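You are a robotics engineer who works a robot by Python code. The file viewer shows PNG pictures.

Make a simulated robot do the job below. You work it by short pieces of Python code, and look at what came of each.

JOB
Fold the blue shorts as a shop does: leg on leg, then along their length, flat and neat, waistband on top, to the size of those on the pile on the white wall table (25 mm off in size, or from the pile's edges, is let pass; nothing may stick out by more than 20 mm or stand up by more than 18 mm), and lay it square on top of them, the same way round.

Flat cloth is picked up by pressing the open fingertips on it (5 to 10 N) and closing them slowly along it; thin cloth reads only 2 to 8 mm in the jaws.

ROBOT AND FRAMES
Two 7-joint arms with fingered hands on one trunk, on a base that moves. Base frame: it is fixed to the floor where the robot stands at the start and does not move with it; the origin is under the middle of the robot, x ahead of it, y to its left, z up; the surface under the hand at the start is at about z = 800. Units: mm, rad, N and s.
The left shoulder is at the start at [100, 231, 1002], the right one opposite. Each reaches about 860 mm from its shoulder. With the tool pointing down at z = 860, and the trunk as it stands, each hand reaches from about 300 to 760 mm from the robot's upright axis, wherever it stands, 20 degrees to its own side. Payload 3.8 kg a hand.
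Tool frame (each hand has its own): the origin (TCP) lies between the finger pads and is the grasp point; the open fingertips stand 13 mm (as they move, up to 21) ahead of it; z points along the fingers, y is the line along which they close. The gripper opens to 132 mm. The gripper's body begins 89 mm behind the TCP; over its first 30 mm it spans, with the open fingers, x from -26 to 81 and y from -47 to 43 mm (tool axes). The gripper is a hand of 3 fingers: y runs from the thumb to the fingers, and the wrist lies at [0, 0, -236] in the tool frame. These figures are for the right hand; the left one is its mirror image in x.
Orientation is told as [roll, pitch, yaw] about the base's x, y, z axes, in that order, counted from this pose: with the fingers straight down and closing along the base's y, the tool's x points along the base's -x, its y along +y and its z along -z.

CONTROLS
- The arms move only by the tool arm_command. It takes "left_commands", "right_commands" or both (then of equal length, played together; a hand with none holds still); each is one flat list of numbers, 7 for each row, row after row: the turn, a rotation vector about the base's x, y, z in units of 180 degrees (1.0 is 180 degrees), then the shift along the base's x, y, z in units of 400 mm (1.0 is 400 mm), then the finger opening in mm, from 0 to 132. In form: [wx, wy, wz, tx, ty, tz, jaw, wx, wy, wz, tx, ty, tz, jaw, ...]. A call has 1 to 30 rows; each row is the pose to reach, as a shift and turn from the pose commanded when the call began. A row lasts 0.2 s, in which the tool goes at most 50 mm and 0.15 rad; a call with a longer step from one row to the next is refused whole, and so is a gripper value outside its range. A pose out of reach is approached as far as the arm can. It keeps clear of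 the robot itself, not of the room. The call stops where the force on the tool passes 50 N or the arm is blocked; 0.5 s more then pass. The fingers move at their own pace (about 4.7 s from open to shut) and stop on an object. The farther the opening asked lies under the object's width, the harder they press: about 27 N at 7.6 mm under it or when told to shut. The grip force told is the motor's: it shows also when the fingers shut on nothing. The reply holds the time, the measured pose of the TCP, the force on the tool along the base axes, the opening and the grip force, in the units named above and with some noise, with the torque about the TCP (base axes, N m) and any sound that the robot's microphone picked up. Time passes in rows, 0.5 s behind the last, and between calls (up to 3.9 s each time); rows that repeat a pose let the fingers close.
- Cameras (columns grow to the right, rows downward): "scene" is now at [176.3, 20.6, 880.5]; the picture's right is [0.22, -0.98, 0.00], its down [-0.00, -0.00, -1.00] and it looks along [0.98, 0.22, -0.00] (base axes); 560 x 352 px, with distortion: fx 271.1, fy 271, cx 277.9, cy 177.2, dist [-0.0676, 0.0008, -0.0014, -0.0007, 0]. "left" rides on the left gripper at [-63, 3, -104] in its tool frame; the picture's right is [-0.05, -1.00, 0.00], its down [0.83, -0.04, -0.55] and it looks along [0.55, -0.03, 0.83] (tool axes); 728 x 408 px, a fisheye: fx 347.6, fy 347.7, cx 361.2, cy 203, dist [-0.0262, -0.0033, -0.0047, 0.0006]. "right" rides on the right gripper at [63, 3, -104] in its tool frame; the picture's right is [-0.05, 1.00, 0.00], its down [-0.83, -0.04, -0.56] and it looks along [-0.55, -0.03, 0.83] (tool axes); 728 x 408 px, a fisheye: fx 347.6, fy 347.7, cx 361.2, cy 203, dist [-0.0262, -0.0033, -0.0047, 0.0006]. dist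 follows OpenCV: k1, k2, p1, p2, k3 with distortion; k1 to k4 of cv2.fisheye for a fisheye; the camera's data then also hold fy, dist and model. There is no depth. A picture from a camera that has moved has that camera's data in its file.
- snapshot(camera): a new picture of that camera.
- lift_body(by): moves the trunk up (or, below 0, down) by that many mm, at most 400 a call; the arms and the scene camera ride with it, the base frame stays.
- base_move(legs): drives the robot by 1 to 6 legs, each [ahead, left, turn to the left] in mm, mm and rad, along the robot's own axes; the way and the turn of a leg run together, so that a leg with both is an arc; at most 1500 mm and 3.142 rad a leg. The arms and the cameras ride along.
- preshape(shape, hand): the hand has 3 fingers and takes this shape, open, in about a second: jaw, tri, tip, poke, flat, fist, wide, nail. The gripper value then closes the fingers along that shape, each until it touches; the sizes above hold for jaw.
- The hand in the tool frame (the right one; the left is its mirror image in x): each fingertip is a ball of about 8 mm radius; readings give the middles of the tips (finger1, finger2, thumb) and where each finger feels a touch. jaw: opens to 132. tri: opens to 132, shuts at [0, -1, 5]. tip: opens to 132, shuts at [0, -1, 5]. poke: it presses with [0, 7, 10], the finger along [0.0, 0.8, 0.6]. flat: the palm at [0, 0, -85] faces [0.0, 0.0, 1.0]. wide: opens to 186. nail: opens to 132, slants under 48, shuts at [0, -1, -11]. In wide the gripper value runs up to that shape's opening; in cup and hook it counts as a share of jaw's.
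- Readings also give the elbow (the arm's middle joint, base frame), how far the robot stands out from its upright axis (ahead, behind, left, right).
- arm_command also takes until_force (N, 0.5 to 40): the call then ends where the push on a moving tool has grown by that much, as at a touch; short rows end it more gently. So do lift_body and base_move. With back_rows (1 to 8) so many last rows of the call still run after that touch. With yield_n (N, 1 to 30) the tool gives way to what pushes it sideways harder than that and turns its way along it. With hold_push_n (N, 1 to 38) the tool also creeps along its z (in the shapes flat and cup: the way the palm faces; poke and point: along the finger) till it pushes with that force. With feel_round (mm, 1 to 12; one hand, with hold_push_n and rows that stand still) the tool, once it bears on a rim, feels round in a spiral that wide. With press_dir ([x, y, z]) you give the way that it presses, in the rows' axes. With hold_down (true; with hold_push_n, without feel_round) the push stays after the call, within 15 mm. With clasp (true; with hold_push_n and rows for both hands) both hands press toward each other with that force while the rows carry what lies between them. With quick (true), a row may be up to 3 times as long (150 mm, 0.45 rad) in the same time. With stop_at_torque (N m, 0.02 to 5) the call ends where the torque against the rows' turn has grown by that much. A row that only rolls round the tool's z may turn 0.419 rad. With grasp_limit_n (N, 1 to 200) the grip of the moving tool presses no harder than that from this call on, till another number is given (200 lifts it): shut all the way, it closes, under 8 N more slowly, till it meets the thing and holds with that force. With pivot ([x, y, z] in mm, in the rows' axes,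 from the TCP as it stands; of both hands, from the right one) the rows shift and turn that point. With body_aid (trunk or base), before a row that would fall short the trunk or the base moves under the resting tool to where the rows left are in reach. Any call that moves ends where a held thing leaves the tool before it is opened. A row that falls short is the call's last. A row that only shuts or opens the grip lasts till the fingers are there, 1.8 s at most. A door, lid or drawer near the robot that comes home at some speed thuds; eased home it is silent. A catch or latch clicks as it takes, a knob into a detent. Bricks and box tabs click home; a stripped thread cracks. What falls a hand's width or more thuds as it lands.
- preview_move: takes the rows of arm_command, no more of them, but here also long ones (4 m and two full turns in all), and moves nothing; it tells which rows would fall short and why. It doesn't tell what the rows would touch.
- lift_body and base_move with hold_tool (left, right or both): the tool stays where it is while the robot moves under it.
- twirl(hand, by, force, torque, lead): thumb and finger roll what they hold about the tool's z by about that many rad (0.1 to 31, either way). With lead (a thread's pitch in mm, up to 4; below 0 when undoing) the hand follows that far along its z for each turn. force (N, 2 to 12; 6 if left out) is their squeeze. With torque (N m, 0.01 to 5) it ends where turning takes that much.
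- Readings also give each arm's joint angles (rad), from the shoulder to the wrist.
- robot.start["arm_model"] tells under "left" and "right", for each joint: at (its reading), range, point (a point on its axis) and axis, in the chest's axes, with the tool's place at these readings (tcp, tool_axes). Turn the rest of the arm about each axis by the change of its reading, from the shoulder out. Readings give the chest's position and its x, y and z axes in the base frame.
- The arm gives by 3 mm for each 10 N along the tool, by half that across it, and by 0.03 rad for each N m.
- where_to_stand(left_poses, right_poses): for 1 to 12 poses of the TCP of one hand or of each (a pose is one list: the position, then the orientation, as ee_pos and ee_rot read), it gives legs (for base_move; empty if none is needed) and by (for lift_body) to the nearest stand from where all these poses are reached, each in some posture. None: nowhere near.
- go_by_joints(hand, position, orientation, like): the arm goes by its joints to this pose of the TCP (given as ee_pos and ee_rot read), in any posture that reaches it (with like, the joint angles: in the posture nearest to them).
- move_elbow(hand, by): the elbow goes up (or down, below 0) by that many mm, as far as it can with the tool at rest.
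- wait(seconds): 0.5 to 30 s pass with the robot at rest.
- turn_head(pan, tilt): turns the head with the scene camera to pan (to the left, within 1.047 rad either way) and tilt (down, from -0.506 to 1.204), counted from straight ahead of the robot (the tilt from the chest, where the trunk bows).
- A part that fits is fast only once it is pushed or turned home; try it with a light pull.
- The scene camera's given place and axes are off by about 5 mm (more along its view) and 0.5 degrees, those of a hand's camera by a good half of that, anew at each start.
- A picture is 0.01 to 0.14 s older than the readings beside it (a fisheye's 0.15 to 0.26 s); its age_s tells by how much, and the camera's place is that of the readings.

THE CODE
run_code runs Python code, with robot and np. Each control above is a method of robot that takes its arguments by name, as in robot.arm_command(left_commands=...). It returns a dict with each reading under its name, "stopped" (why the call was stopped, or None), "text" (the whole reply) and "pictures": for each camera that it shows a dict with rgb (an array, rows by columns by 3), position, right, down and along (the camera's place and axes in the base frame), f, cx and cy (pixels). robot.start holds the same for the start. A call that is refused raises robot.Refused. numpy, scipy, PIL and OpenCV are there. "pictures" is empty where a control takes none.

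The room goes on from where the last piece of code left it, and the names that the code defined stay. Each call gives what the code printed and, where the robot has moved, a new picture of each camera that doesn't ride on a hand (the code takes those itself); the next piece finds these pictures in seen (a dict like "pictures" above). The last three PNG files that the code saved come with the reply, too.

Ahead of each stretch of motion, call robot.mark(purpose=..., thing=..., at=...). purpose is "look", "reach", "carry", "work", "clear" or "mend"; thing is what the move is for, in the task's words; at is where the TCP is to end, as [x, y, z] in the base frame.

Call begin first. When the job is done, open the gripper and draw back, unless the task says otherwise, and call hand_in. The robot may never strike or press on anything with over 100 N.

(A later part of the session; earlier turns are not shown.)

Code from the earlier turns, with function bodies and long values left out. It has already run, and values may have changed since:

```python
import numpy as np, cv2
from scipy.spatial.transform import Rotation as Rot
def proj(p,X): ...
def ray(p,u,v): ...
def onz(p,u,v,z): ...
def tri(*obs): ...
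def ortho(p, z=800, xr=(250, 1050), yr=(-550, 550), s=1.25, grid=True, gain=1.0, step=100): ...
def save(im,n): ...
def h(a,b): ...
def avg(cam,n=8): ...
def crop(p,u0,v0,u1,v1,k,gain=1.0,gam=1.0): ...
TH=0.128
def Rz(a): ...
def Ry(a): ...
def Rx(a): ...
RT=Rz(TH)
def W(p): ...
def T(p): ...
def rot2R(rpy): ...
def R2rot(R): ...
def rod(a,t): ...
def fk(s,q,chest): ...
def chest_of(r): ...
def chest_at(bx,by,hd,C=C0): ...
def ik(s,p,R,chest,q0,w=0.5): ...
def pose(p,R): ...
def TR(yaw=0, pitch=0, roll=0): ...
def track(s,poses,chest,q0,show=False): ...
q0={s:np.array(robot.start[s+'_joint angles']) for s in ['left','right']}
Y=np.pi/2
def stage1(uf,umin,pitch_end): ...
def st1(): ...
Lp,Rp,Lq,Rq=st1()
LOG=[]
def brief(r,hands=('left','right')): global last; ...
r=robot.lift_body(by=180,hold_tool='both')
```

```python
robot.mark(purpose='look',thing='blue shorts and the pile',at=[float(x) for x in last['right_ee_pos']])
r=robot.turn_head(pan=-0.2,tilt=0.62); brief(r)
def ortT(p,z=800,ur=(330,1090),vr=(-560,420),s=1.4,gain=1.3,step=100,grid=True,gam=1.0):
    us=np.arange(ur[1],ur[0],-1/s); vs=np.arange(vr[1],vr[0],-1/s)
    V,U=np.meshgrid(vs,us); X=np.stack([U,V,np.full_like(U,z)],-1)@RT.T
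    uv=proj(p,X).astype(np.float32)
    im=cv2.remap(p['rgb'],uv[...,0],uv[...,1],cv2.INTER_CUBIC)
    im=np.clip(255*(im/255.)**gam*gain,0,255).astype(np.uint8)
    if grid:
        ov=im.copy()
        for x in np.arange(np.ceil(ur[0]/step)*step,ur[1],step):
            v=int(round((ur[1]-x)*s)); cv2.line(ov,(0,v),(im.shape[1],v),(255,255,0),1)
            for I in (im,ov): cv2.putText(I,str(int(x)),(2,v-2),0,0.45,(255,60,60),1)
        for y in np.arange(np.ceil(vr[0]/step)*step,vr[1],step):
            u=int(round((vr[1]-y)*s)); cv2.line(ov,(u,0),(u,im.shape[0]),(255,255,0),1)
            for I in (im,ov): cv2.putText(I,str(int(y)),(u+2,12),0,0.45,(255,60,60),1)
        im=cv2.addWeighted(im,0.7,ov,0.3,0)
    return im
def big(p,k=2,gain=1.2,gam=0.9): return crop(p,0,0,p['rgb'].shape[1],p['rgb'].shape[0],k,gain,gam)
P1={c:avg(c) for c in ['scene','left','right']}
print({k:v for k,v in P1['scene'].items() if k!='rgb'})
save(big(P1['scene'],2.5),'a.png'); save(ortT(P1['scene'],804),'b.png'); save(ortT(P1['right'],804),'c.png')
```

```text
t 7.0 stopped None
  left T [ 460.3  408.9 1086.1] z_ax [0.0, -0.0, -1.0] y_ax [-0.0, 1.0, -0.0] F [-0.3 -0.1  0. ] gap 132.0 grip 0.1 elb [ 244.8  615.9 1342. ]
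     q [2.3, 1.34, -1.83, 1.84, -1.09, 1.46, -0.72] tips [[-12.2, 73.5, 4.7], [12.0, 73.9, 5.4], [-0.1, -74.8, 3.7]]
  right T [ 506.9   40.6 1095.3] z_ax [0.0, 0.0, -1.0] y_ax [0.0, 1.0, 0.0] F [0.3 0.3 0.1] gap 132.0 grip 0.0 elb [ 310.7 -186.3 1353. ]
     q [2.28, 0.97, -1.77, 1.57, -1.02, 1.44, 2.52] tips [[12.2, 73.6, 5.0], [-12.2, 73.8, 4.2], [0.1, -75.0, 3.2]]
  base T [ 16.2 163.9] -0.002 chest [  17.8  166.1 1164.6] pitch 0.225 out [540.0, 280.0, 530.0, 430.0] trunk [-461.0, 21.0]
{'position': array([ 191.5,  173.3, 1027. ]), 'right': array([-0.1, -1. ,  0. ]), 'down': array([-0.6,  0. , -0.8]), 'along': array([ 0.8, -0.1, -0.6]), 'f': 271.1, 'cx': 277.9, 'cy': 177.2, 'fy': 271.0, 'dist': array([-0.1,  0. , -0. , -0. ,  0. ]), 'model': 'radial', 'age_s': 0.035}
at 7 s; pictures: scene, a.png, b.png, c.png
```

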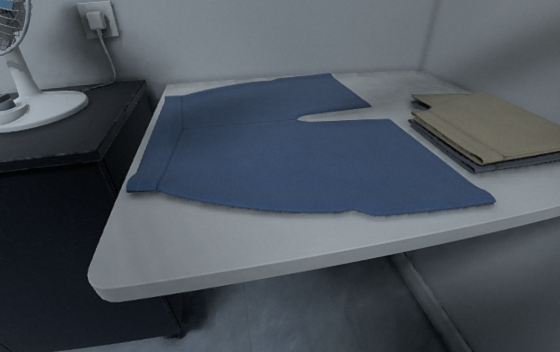

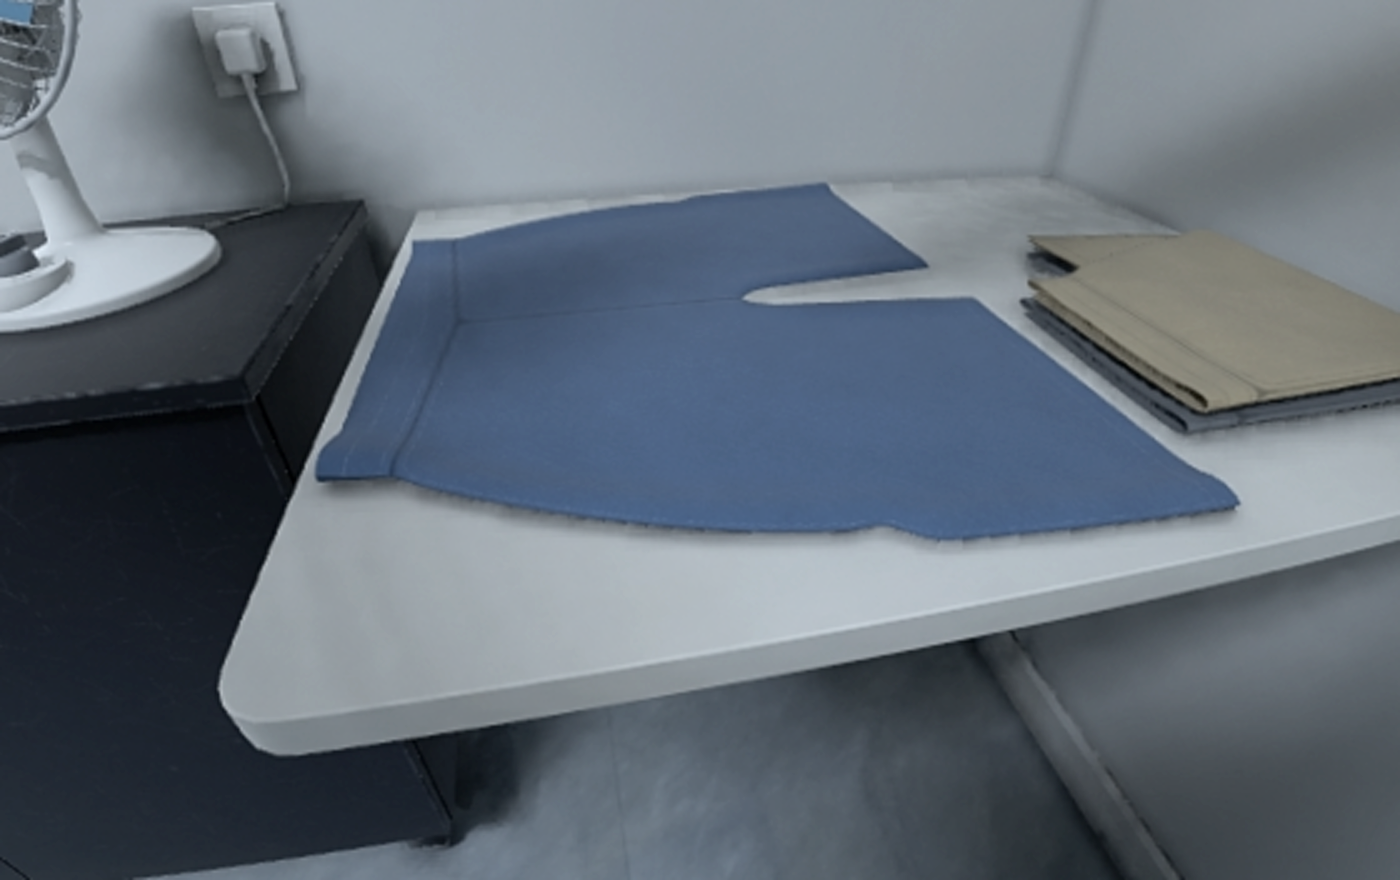

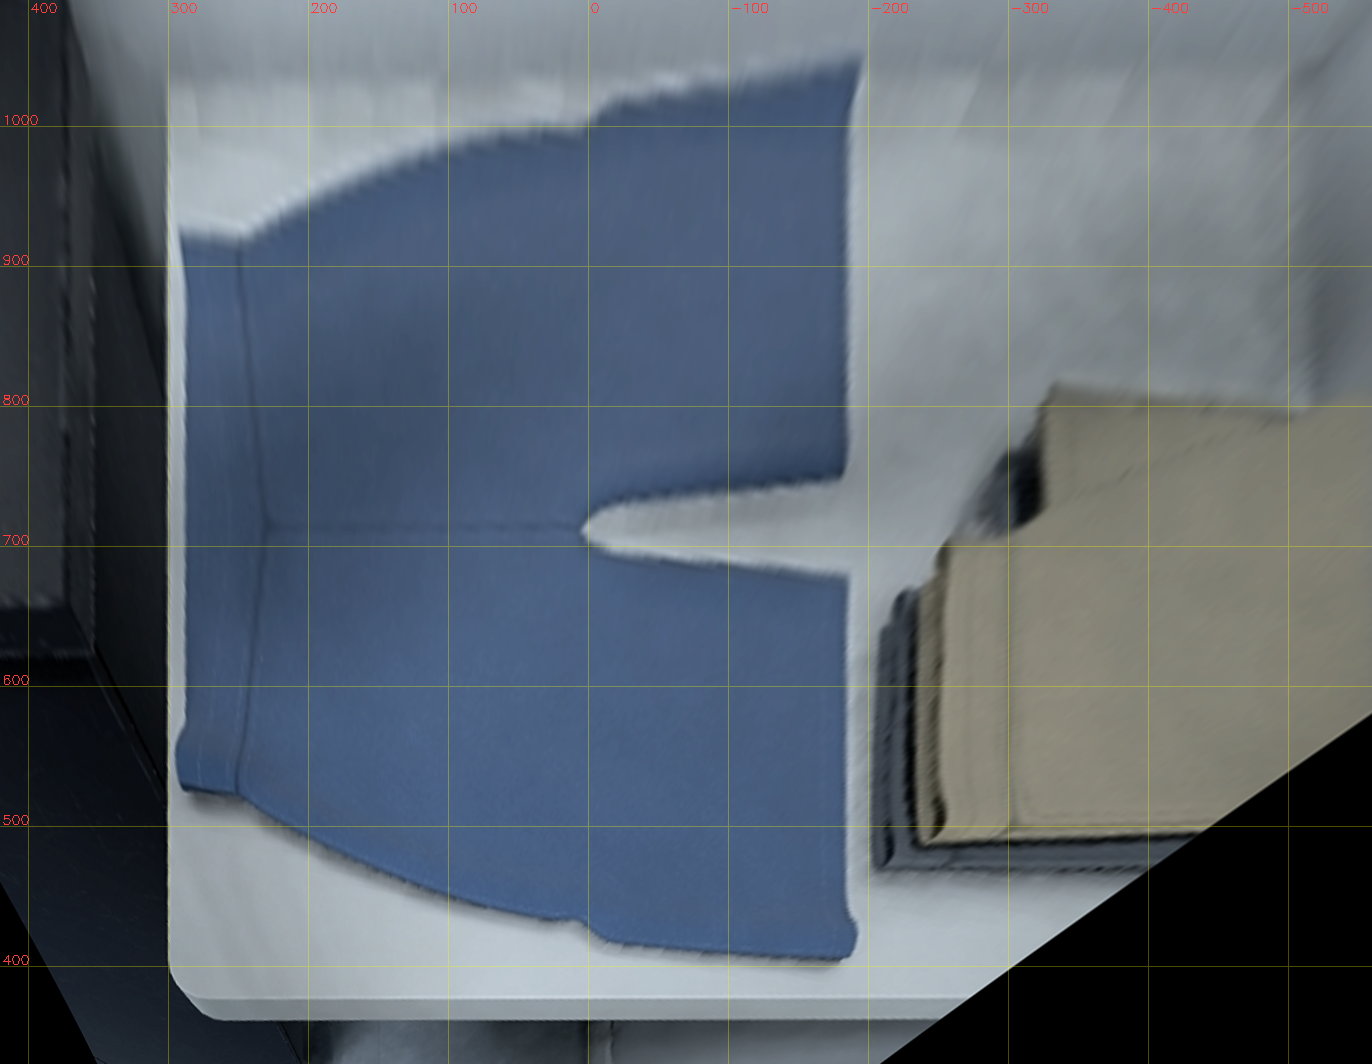

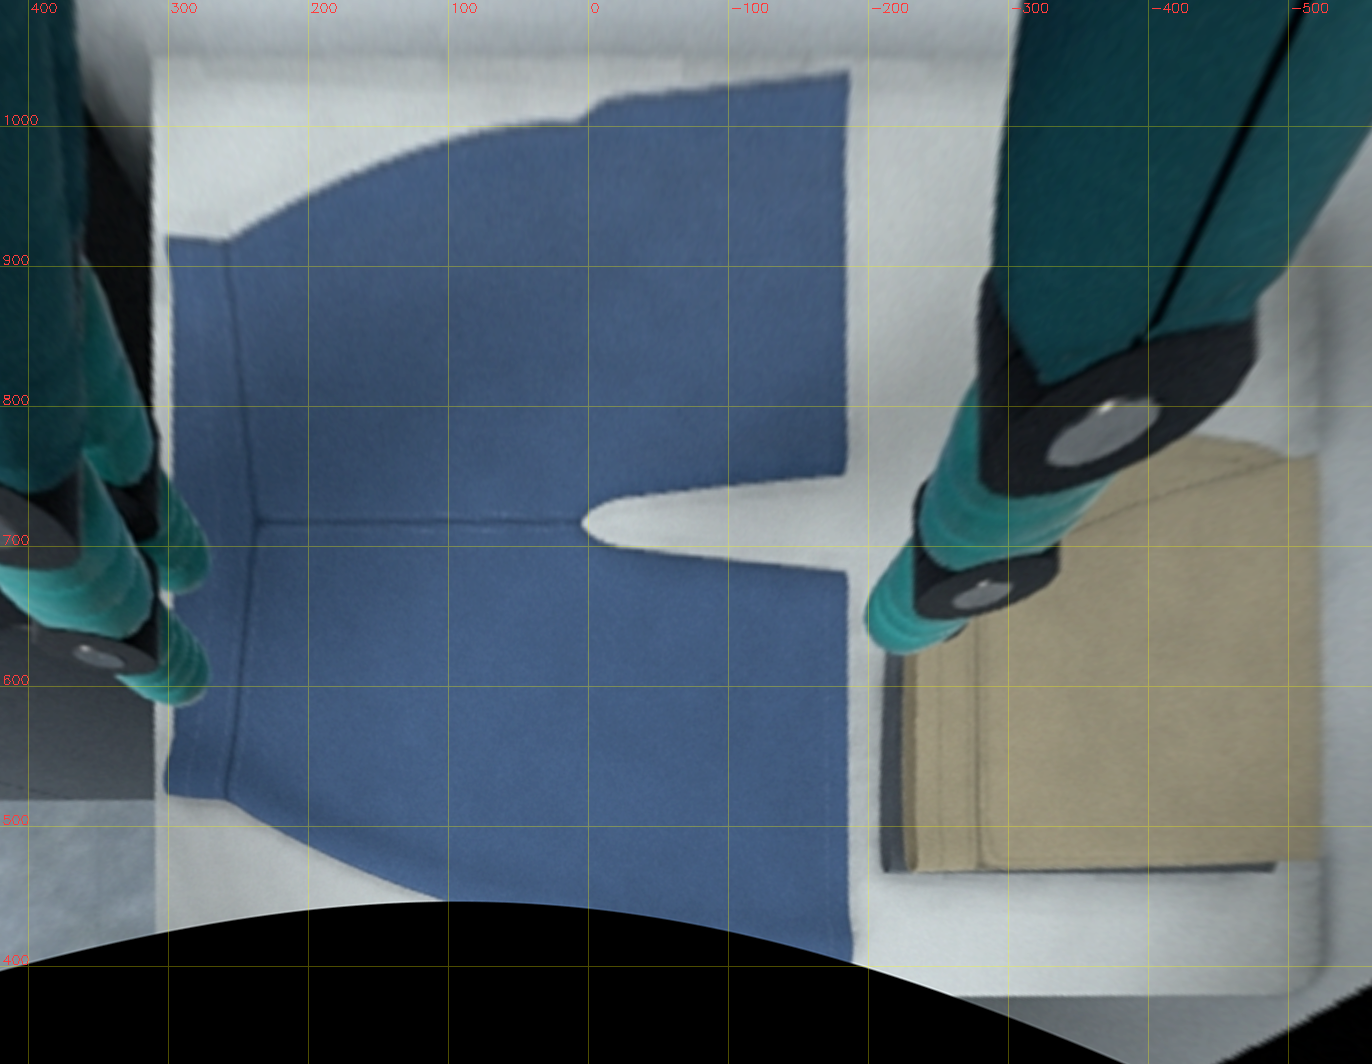

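```python
from scipy.interpolate import PchipInterpolator, CubicSpline
def cur(s): return np.array(last[s+'_ee_pos'],float),rot2R(last[s+'_ee_rot'])
JAW={'left':132.,'right':132.}
def make(ways,vmax=35,wmax=0.12,nmin=1,ease=0.5,knots=None,start=None):
    """ways: {hand:[(p_base,R,jaw),...]} same count; returns {hand:[(p,R,jaw)...]}"""
    full={s:[((start[s] if start else cur(s))+(JAW[s],))]+list(w) for s,w in ways.items()}
    n=len(next(iter(full.values())))
    if knots is None:
        seg=[max(max(np.linalg.norm(w[i+1][0]-w[i][0])/vmax,Rot.from_matrix(w[i+1][1]@w[i][1].T).magnitude()/wmax,1e-3) for w in full.values()) for i in range(n-1)]
        knots=np.r_[0,np.cumsum(seg)]
    knots=np.array(knots,float)/knots[-1]
    f={}
    for s,w in full.items():
        R0=w[0][1]; rv=np.array([Rot.from_matrix(x[1]@R0.T).as_rotvec() for x in w])
        f[s]=PchipInterpolator(knots,np.c_[[x[0] for x in w],rv,[x[2] for x in w]])
    for N in range(nmin,200):
        t=np.arange(0,N+1)/N; t=(1-ease)*t+ease*(0.5-0.5*np.cos(np.pi*t)); ok=True; out={}
        for s in full:
            Z=f[s](t); Rs=[Rot.from_rotvec(z[3:6]).as_matrix()@full[s][0][1] for z in Z]
            if np.linalg.norm(np.diff(Z[:,:3],axis=0),axis=1).max()>vmax or max(Rot.from_matrix(Rs[i+1]@Rs[i].T).magnitude() for i in range(N))>wmax: ok=False;break
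            out[s]=[(Z[i,:3],Rs[i],float(np.clip(Z[i,6],0,132))) for i in range(1,N+1)]
        if ok: return out
def rows(path,base):
    o=[]
    for p,R,j in path: o+=list(Rot.from_matrix(R@base[1].T).as_rotvec()/np.pi)+list((p-base[0])/400)+[j]
    return [float(x) for x in o]
def preview(paths):
    kw={s+'_commands':rows(p[:30],cur(s)) for s,p in paths.items()}
    print(len(next(iter(paths.values()))),'rows;',robot.preview_move(**kw)['text'][:900])
def run(paths,**kw):
    N=len(next(iter(paths.values()))); assert N<=30,N
    r=robot.arm_command(**{s+'_commands':rows(p,cur(s)) for s,p in paths.items()},**kw)
    for s,p in paths.items(): JAW[s]=p[-1][2]
    brief(r); 
    extra=[l for l in r['text'].split('\n') if not l.startswith(('time','left_ee','right_ee','left_ft','right_ft','left_wrist','right_wrist','left_finger_gap','right_finger_gap','left_gripper','right_gripper','left_shape','right_shape','left_fingertips','right_fingertips','left_joint','right_joint','left_elbow','right_elbow','trunk','robot x','stands','chest','head pan'))]
    print('  ',extra)
    return r
def rel(d,**kw):
    """d: {hand:[(du,dv,dz,jaw),...]} shifts in table axes from the commanded pose"""
    r=robot.arm_command(**{s+'_commands':[float(x) for q in l for x in [0,0,0,*(W(q[:3])/400),q[3]]] for s,l in d.items()},**kw)
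    for s,l in d.items(): JAW[s]=l[-1][3]
    brief(r)
    extra=[l for l in r['text'].split('\n') if not l.startswith(('time','left_ee','right_ee','left_ft','right_ft','left_wrist','right_wrist','left_finger_gap','right_finger_gap','left_gripper','right_gripper','left_shape','right_shape','left_fingertips','right_fingertips','left_joint','right_joint','left_elbow','right_elbow','trunk','robot x','stands','chest','head pan'))]
    print('  ',extra)
    return r
pa=make({'left':[(W([525,290,940]),TR(Y*0.75),60),(W([539,266,865]),TR(Y),42)],'right':[(W([435,-125,945]),TR(Y*0.75),60),(W([422,-158,865]),TR(Y),42)]},vmax=35,wmax=0.13)
preview(pa)
ch=chest_of(last)
for s in pa: o=track(s,[(p,R) for p,R,j in pa[s][::3]+pa[s][-1:]],ch,last[s+'_joint angles'],True)
```

```text
16 rows; every row is in reach
left fingertips at the last pose, as now bent (base frame): [[426.0, 334.0, 860.0], [429.0, 310.0, 860.0], [575.0, 341.0, 861.0]]
right fingertips at the last pose, as now bent (base frame): [[367.0, -124.0, 860.0], [364.0, -100.0, 860.0], [513.0, -93.0, 861.0]]
left [ 464.1  401.6 1081.8] err 0.0 0.00 [2.29, 1.32, -1.84, 1.84, -1.08, 1.44, -0.65] elb [ 250.6  610.3 1342.7] wr [ 464.2  402.5 1318. ]
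left [ 480.6  370.8 1057.9] err 0.0 0.00 [2.27, 1.21, -1.87, 1.79, -1.08, 1.36, -0.37] elb [ 276.1  584.1 1342.8] wr [ 480.6  371.4 1294.2]
left [ 500.5  334.  1016. ] err 0.0 0.00 [2.23, 1.06, -1.93, 1.72, -1.09, 1.24, 0.02] elb [ 307.8  547.6 1334.7] wr [ 500.5  334.3 1252.3]
left [518.7 301.1 962.3] err 0.0 0.00 [2.16, 0.9, -1.99, 1.63, -1.09, 1.12, 0.41] elb [ 337.4  508.  1315.7] wr [ 518.8  301.1 1198.6]
left [531.9 278.  908.4] err 0.0 0.00 [2.1, 0.77, -2.05, 1.54, -1.09, 1.02, 0.74] elb [ 359.   474.2 1289.5] wr [ 532.   278.  1144.7]
left [539. 266. 865.] err 0.0 0.00 [2.04, 0.68, -2.09, 1.46, -1.09, 0.95, 0.94] elb [ 371.3  452.2 1264.4] wr [ 539.1  266.  1101.3]
left [539. 266. 865.] err 0.0 0.00 [2.04, 0.68, -2.09, 1.46, -1.09, 0.95, 0.94] elb [ 371.3  452.2 1264.4] wr [ 539.1  266.  1101.3]
right [ 502.4   30.4 1091.1] err 0.0 0.00 [2.27, 1.0, -1.77, 1.6, -1.03, 1.44, 2.46] elb [ 307.2 -196.3 1350.5] wr [ 501.7   29.7 1327.4]
right [ 483.2  -12.7 1067.4] err 0.0 0.00 [2.22, 1.14, -1.77, 1.75, -1.09, 1.41, 2.21] elb [ 289.2 -238.6 1337.6] wr [ 482.8  -13.1 1303.8]
right [ 460.7  -63.9 1024.3] err 0.0 0.00 [2.14, 1.3, -1.79, 1.91, -1.19, 1.35, 1.85] elb [ 264.1 -283.  1315.2] wr [ 460.5  -64.1 1260.6]
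right [ 441.3 -109.7  968.3] err 0.0 0.00 [2.02, 1.42, -1.83, 2.01, -1.32, 1.25, 1.44] elb [ 241.1 -314.9 1290.5] wr [ 441.2 -109.8 1204.7]
right [ 428.4 -141.6  911.5] err 0.0 0.00 [1.91, 1.47, -1.88, 2.04, -1.43, 1.14, 1.08] elb [ 230.6 -330.4 1269. ] wr [ 428.3 -141.6 1147.9]
right [ 422. -158.  865.] err 0.0 0.00 [1.81, 1.46, -1.93, 2.02, -1.52, 1.04, 0.86] elb [ 232.8 -334.3 1251.8] wr [ 422.  -158.1 1101.3]
right [ 422. -158.  865.] err 0.0 0.00 [1.81, 1.46, -1.93, 2.02, -1.52, 1.04, 0.86] elb [ 232.8 -334.3 1251.8] wr [ 422.  -158.1 1101.3]
at 7 s; pictures: scene
```

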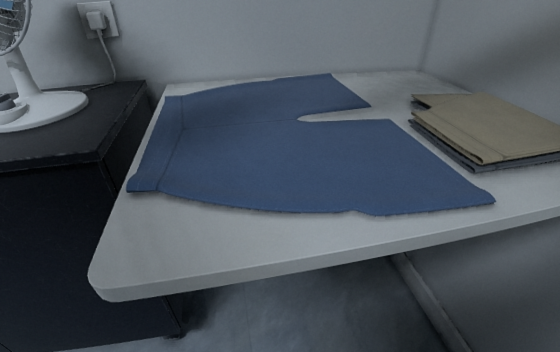

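```python
robot.mark(purpose='reach',thing='near waist corner and near hem corner of the blue shorts',at=W([539,266,818]).tolist())
r=run(pa)
P2={c:avg(c,4) for c in ['scene','left','right']}
save(big(P2['left']),'a.png'); save(big(P2['right'],2,1.5),'b.png')
a=ortT(P2['left'],806,ur=(450,650),vr=(170,340),s=4,step=20); b=ortT(P2['right'],806,ur=(330,530),vr=(-230,-60),s=4,step=20,gain=1.6)
save(np.hstack([a,b]),'c.png')
```

```text
t 10.6 stopped None
  left T [539.5 265.1 865.3] z_ax [0.0, -0.0, -1.0] y_ax [-1.0, 0.0, -0.0] F [-0.4 -0.2  0.2] gap 40.4 grip 0.1 elb [ 370.8  452.3 1263. ]
     q [2.02, 0.67, -2.08, 1.45, -1.09, 0.95, 0.94] tips [[-11.9, 28.9, 5.7], [12.2, 29.4, 5.1], [-0.2, -30.3, 4.0]]
  right T [ 422.1 -157.7  866. ] z_ax [-0.0, 0.0, -1.0] y_ax [-1.0, 0.0, 0.0] F [ 0.2  0.4 -0.1] gap 42.4 grip 0.0 elb [ 232.  -335.4 1248.1]
     q [1.77, 1.46, -1.88, 2.02, -1.52, 1.06, 0.86] tips [[11.7, 28.9, 5.4], [-11.7, 29.1, 5.5], [0.3, -30.3, 4.1]]
  base T [ 16.3 163.9] -0.002 chest [  17.1  166.2 1165.8] pitch 0.221 out [590.0, 280.0, 360.0, 580.0] trunk [-461.0, 21.0]
   ["left joints allow a turn about the tool's z of: [4.014, -2.443]", "right joints allow a turn about the tool's z of: [2.094, -3.84]"]
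at 11 s; pictures: scene, a.png, b.png, c.png
```

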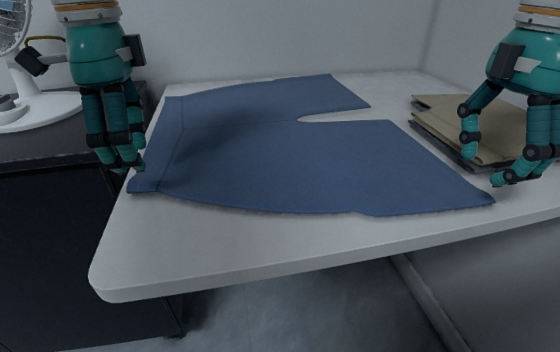

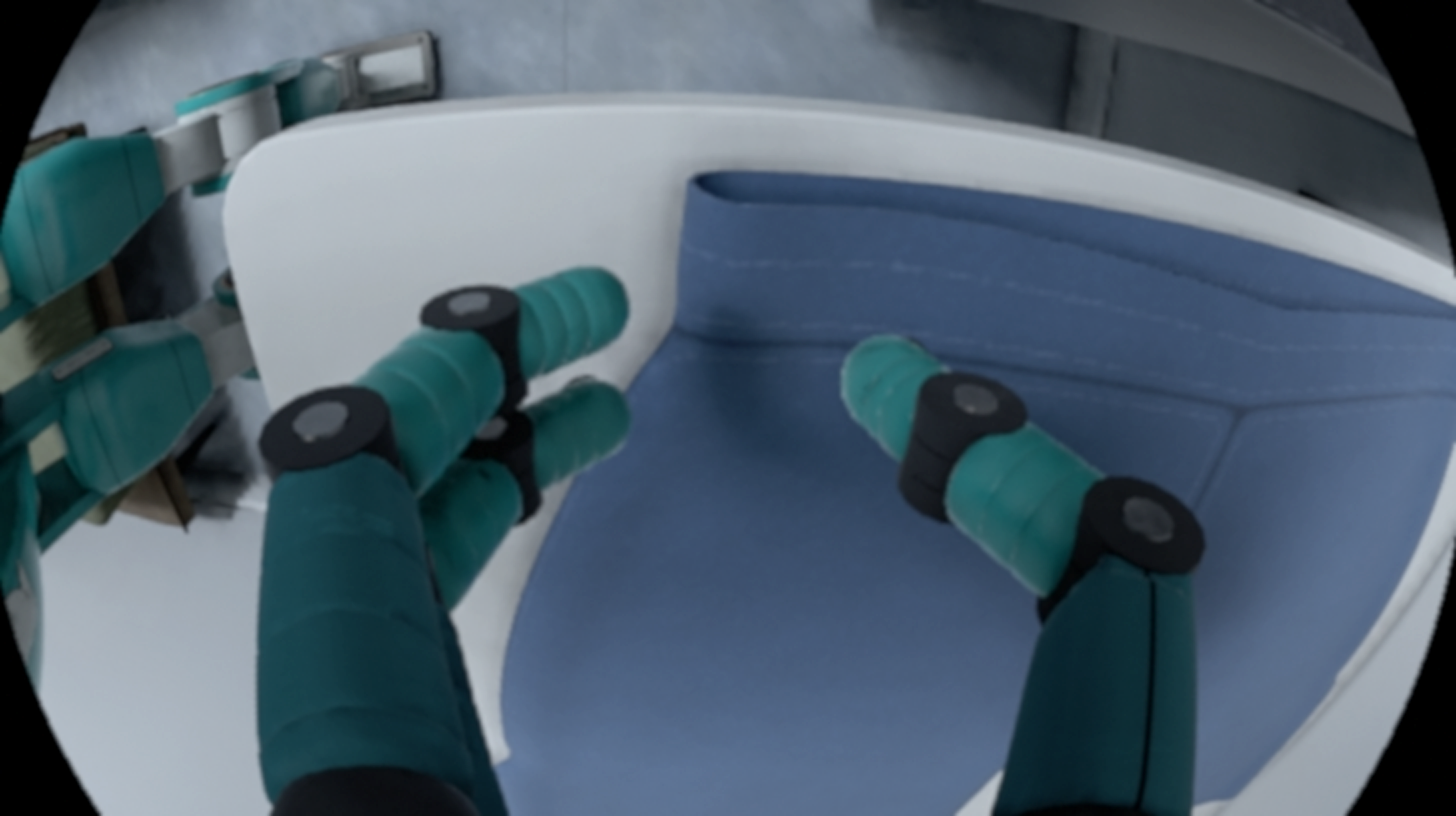

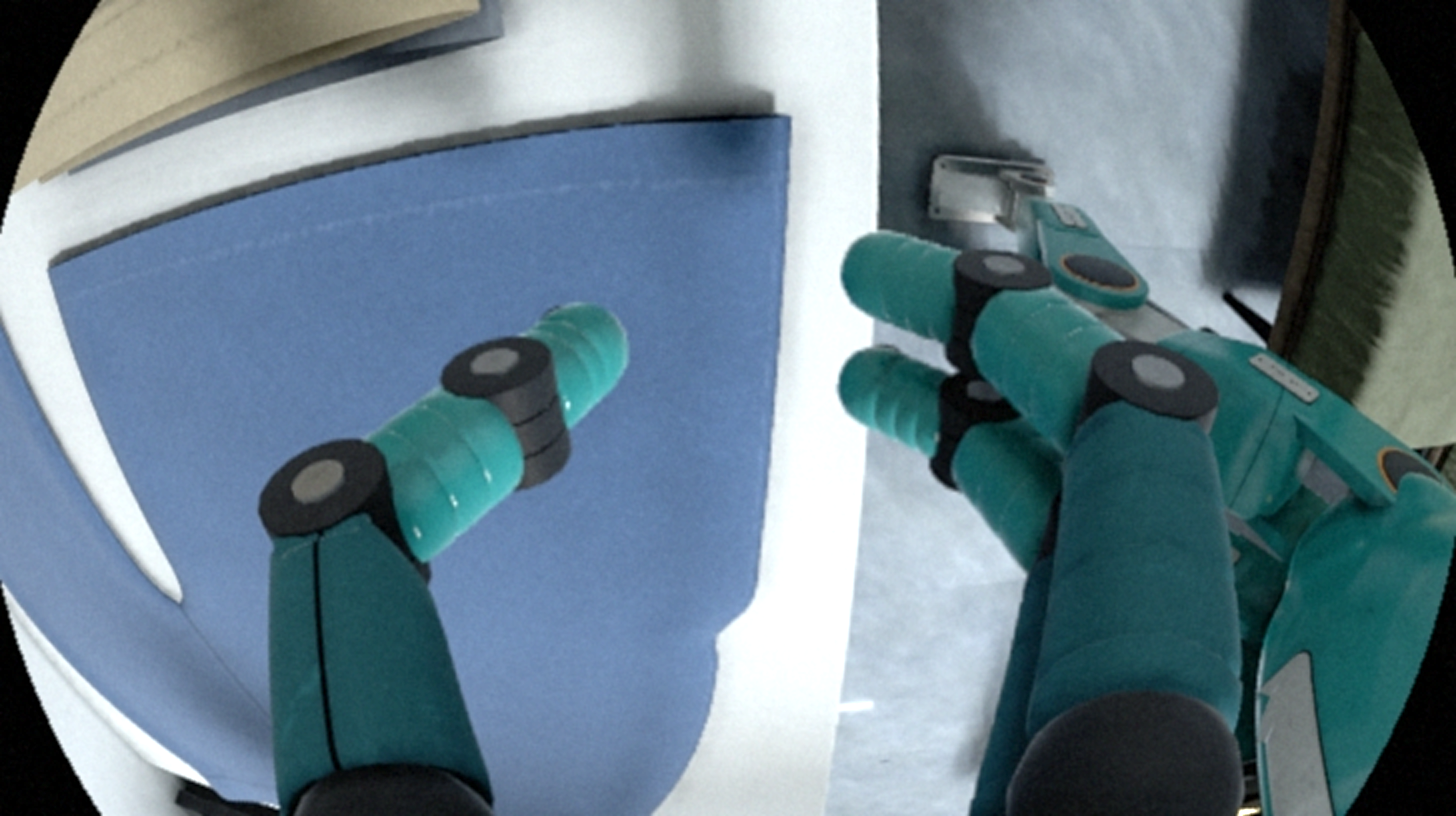

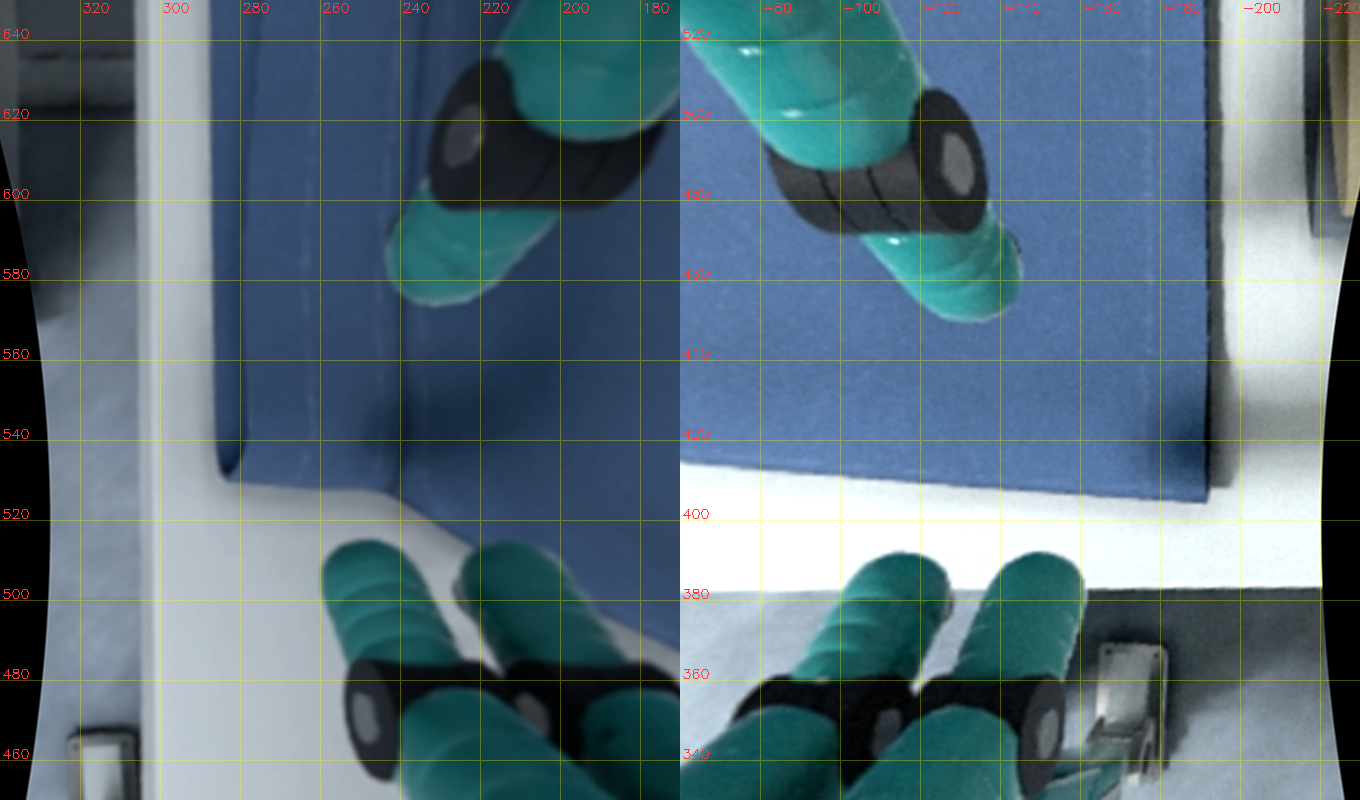

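```python
r=run(make({'left':[(W([544,261,824]),TR(Y),42)],'right':[(W([423,-163,824]),TR(Y),42)]},vmax=16))
r=rel({'left':[(0,0,0,42)]*7,'right':[(0,0,0,42)]*7},hold_push_n=6)
def look(n=3,g=(1.2,1.5)):
    global PL
    PL={c:avg(c,n) for c in ['scene','left','right']}
    save(big(PL['left'],2,g[0]),'a.png'); save(big(PL['right'],2,g[1]),'b.png'); save(big(PL['scene'],2.5,1.3),'c.png')
    return PL
P3=look()
```

```text
t 11.9 stopped None
  left T [543.  261.4 823.9] z_ax [-0.0, 0.0, -1.0] y_ax [-1.0, -0.0, 0.0] F [-0.2  0.3 -0.2] gap 40.8 grip 0.0 elb [ 378.4  440.4 1233.9]
     q [1.94, 0.61, -2.09, 1.37, -1.12, 0.91, 0.94] tips [[-11.9, 28.9, 5.7], [12.2, 29.4, 5.1], [-0.2, -30.3, 4.0]]
  right T [ 422.9 -163.1  823.1] z_ax [0.0, -0.0, -1.0] y_ax [-1.0, 0.0, -0.0] F [ 0.3  0.1 -0.4] gap 42.0 grip 0.1 elb [ 244.9 -330.  1232.1]
     q [1.7, 1.4, -1.93, 1.97, -1.59, 0.96, 0.88] tips [[11.7, 28.9, 5.4], [-11.7, 29.1, 5.5], [0.3, -30.3, 4.1]]
  base T [ 16.2 163.9] -0.002 chest [  16.3  166.1 1166. ] pitch 0.219 out [590.0, 280.0, 350.0, 580.0] trunk [-461.0, 21.0]
   ["left joints allow a turn about the tool's z of: [4.014, -2.269]", "right joints allow a turn about the tool's z of: [2.094, -3.84]"]
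t 13.5 stopped None
  left T [543.8 261.2 817.4] z_ax [0.0, 0.0, -1.0] y_ax [-1.0, -0.0, -0.0] F [-0.6  0.4  5.9] gap 42.0 grip 0.1 elb [ 379.   438.1 1229. ]
     q [1.93, 0.6, -2.09, 1.36, -1.13, 0.9, 0.94] tips [[-11.9, 28.9, 5.7], [12.2, 29.4, 5.1], [0.0, -28.9, 2.6]]
  right T [ 423.4 -162.8  816.6] z_ax [0.01, -0.0, -1.0] y_ax [-1.0, 0.0, -0.01] F [-0.5 -0.7  7.6] gap 42.0 grip 0.0 elb [ 246.8 -329.3 1228. ]
     q [1.68, 1.39, -1.93, 1.96, -1.61, 0.94, 0.9] tips [[11.7, 28.9, 5.4], [-11.7, 29.1, 5.5], [-0.3, -29.1, 4.0]]
  base T [ 16.2 163.9] -0.004 chest [  15.5  166.3 1166.2] pitch 0.218 out [600.0, 280.0, 350.0, 580.0] trunk [-461.0, 21.0]
   ['left_mean force: [-0.4, 0.17, 3.32]', 'right_mean force: [0.19, -0.2, 3.38]', "left joints allow a turn about the tool's z of: [4.014, -2.269]", "right joints allow a turn about the tool's z of: [2.094, -3.84]"]
at 14 s; pictures: scene, a.png, b.png, c.png
```

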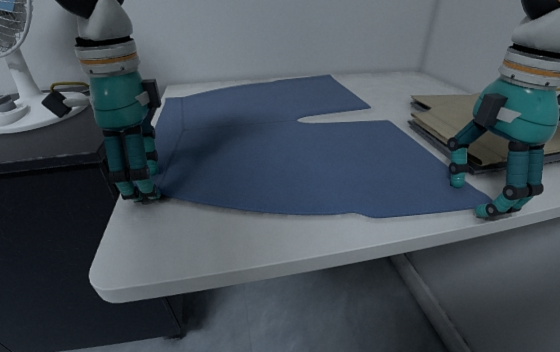

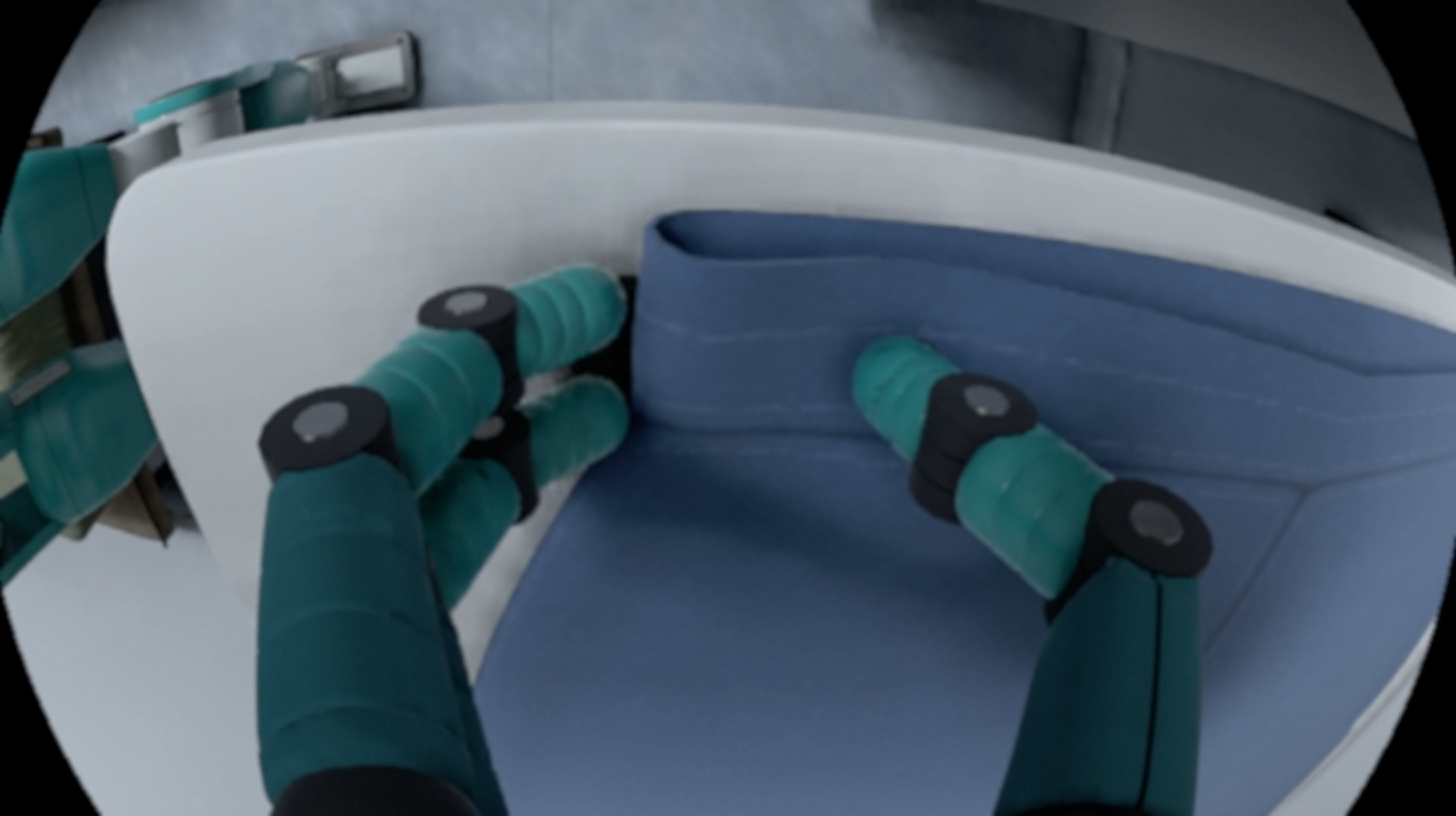

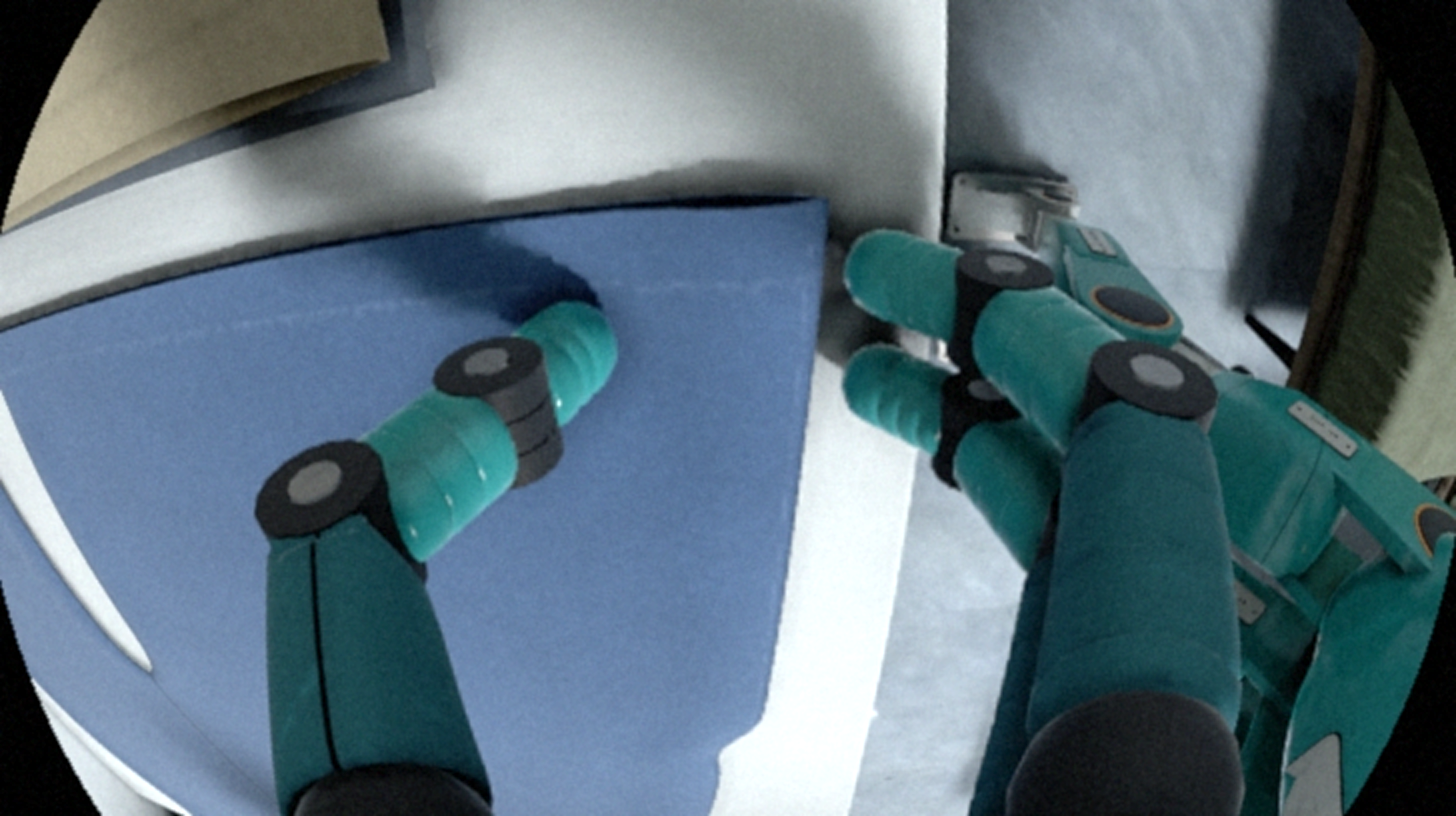

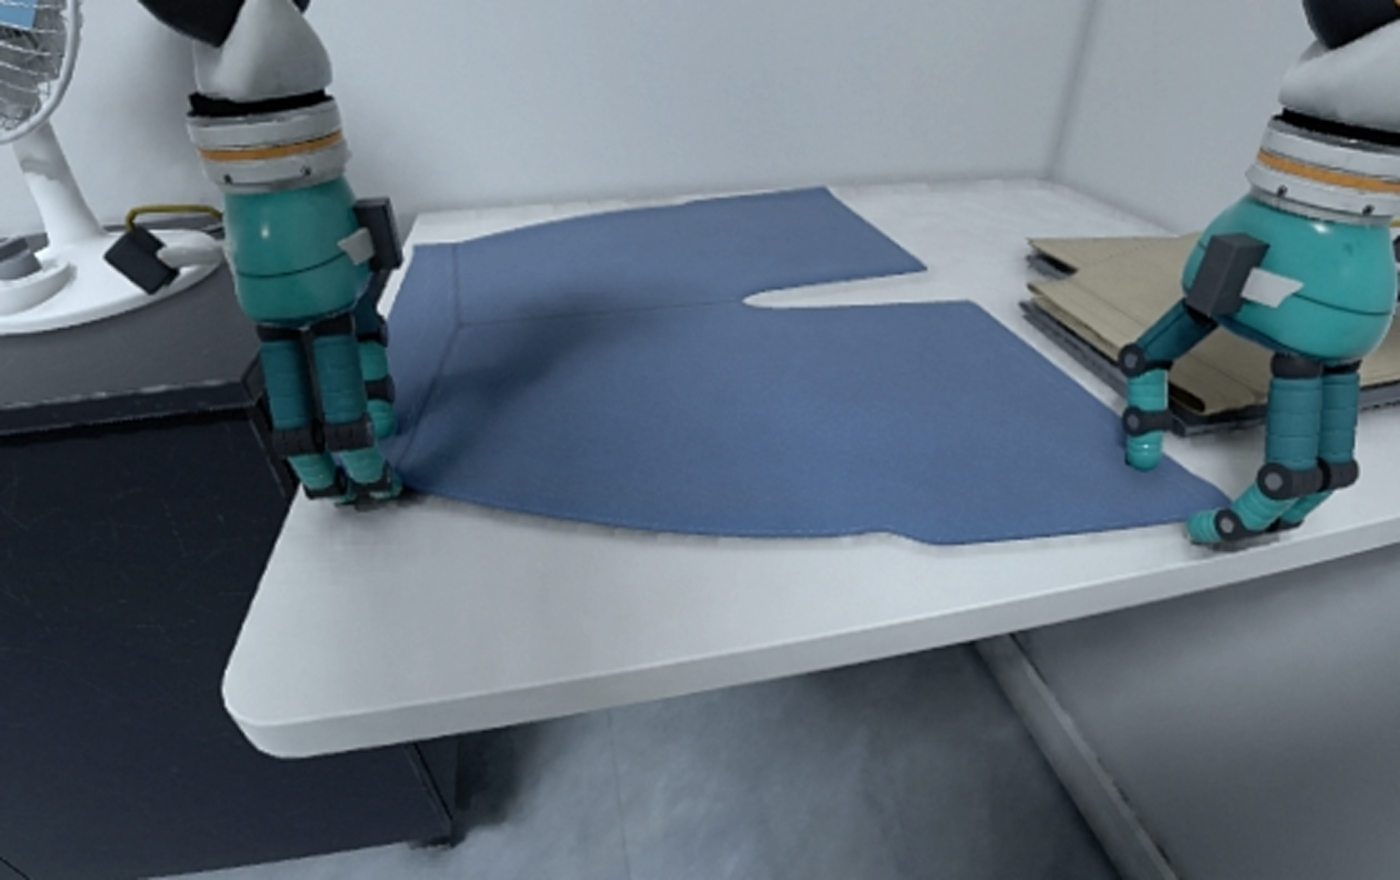

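```python
js=[38,34,30,26,22,18,14,0,0,0,0]
r=rel({'left':[(0,0,0,j) for j in js],'right':[(0,0,0,j) for j in js]},hold_push_n=6)
P4=look()
```

```text
t 19.5 stopped None
  left T [543.3 261.1 817.8] z_ax [0.0, 0.0, -1.0] y_ax [-1.0, -0.0, -0.0] F [-1.2 -1.4  6.1] gap 0.0 grip 27.1 elb [ 379.   438.1 1229. ]
     q [1.93, 0.6, -2.09, 1.36, -1.13, 0.9, 0.94] tips [[-11.9, 3.8, 5.0], [11.9, 4.8, 6.2], [0.4, -10.1, 3.7]]
  right T [ 423.4 -162.5  817.3] z_ax [0.01, 0.0, -1.0] y_ax [-1.0, 0.0, -0.01] F [0.8 1.7 6.2] gap 1.2 grip 27.0 elb [ 247.  -330.2 1228. ]
     q [1.68, 1.4, -1.92, 1.96, -1.6, 0.94, 0.88] tips [[11.9, 2.0, 4.5], [-11.6, 2.0, 4.1], [-0.6, -12.8, 2.8]]
  base T [ 16.2 163.9] -0.002 chest [  15.7  166.3 1166.2] pitch 0.218 out [580.0, 280.0, 350.0, 580.0] trunk [-461.0, 21.0]
   ['left_mean force: [-0.7, -0.59, 5.97]', 'right_mean force: [0.45, 0.79, 5.87]', "left joints allow a turn about the tool's z of: [4.014, -2.269]", "right joints allow a turn about the tool's z of: [2.094, -3.84]"]
at 20 s; pictures: scene, a.png, b.png, c.png
```

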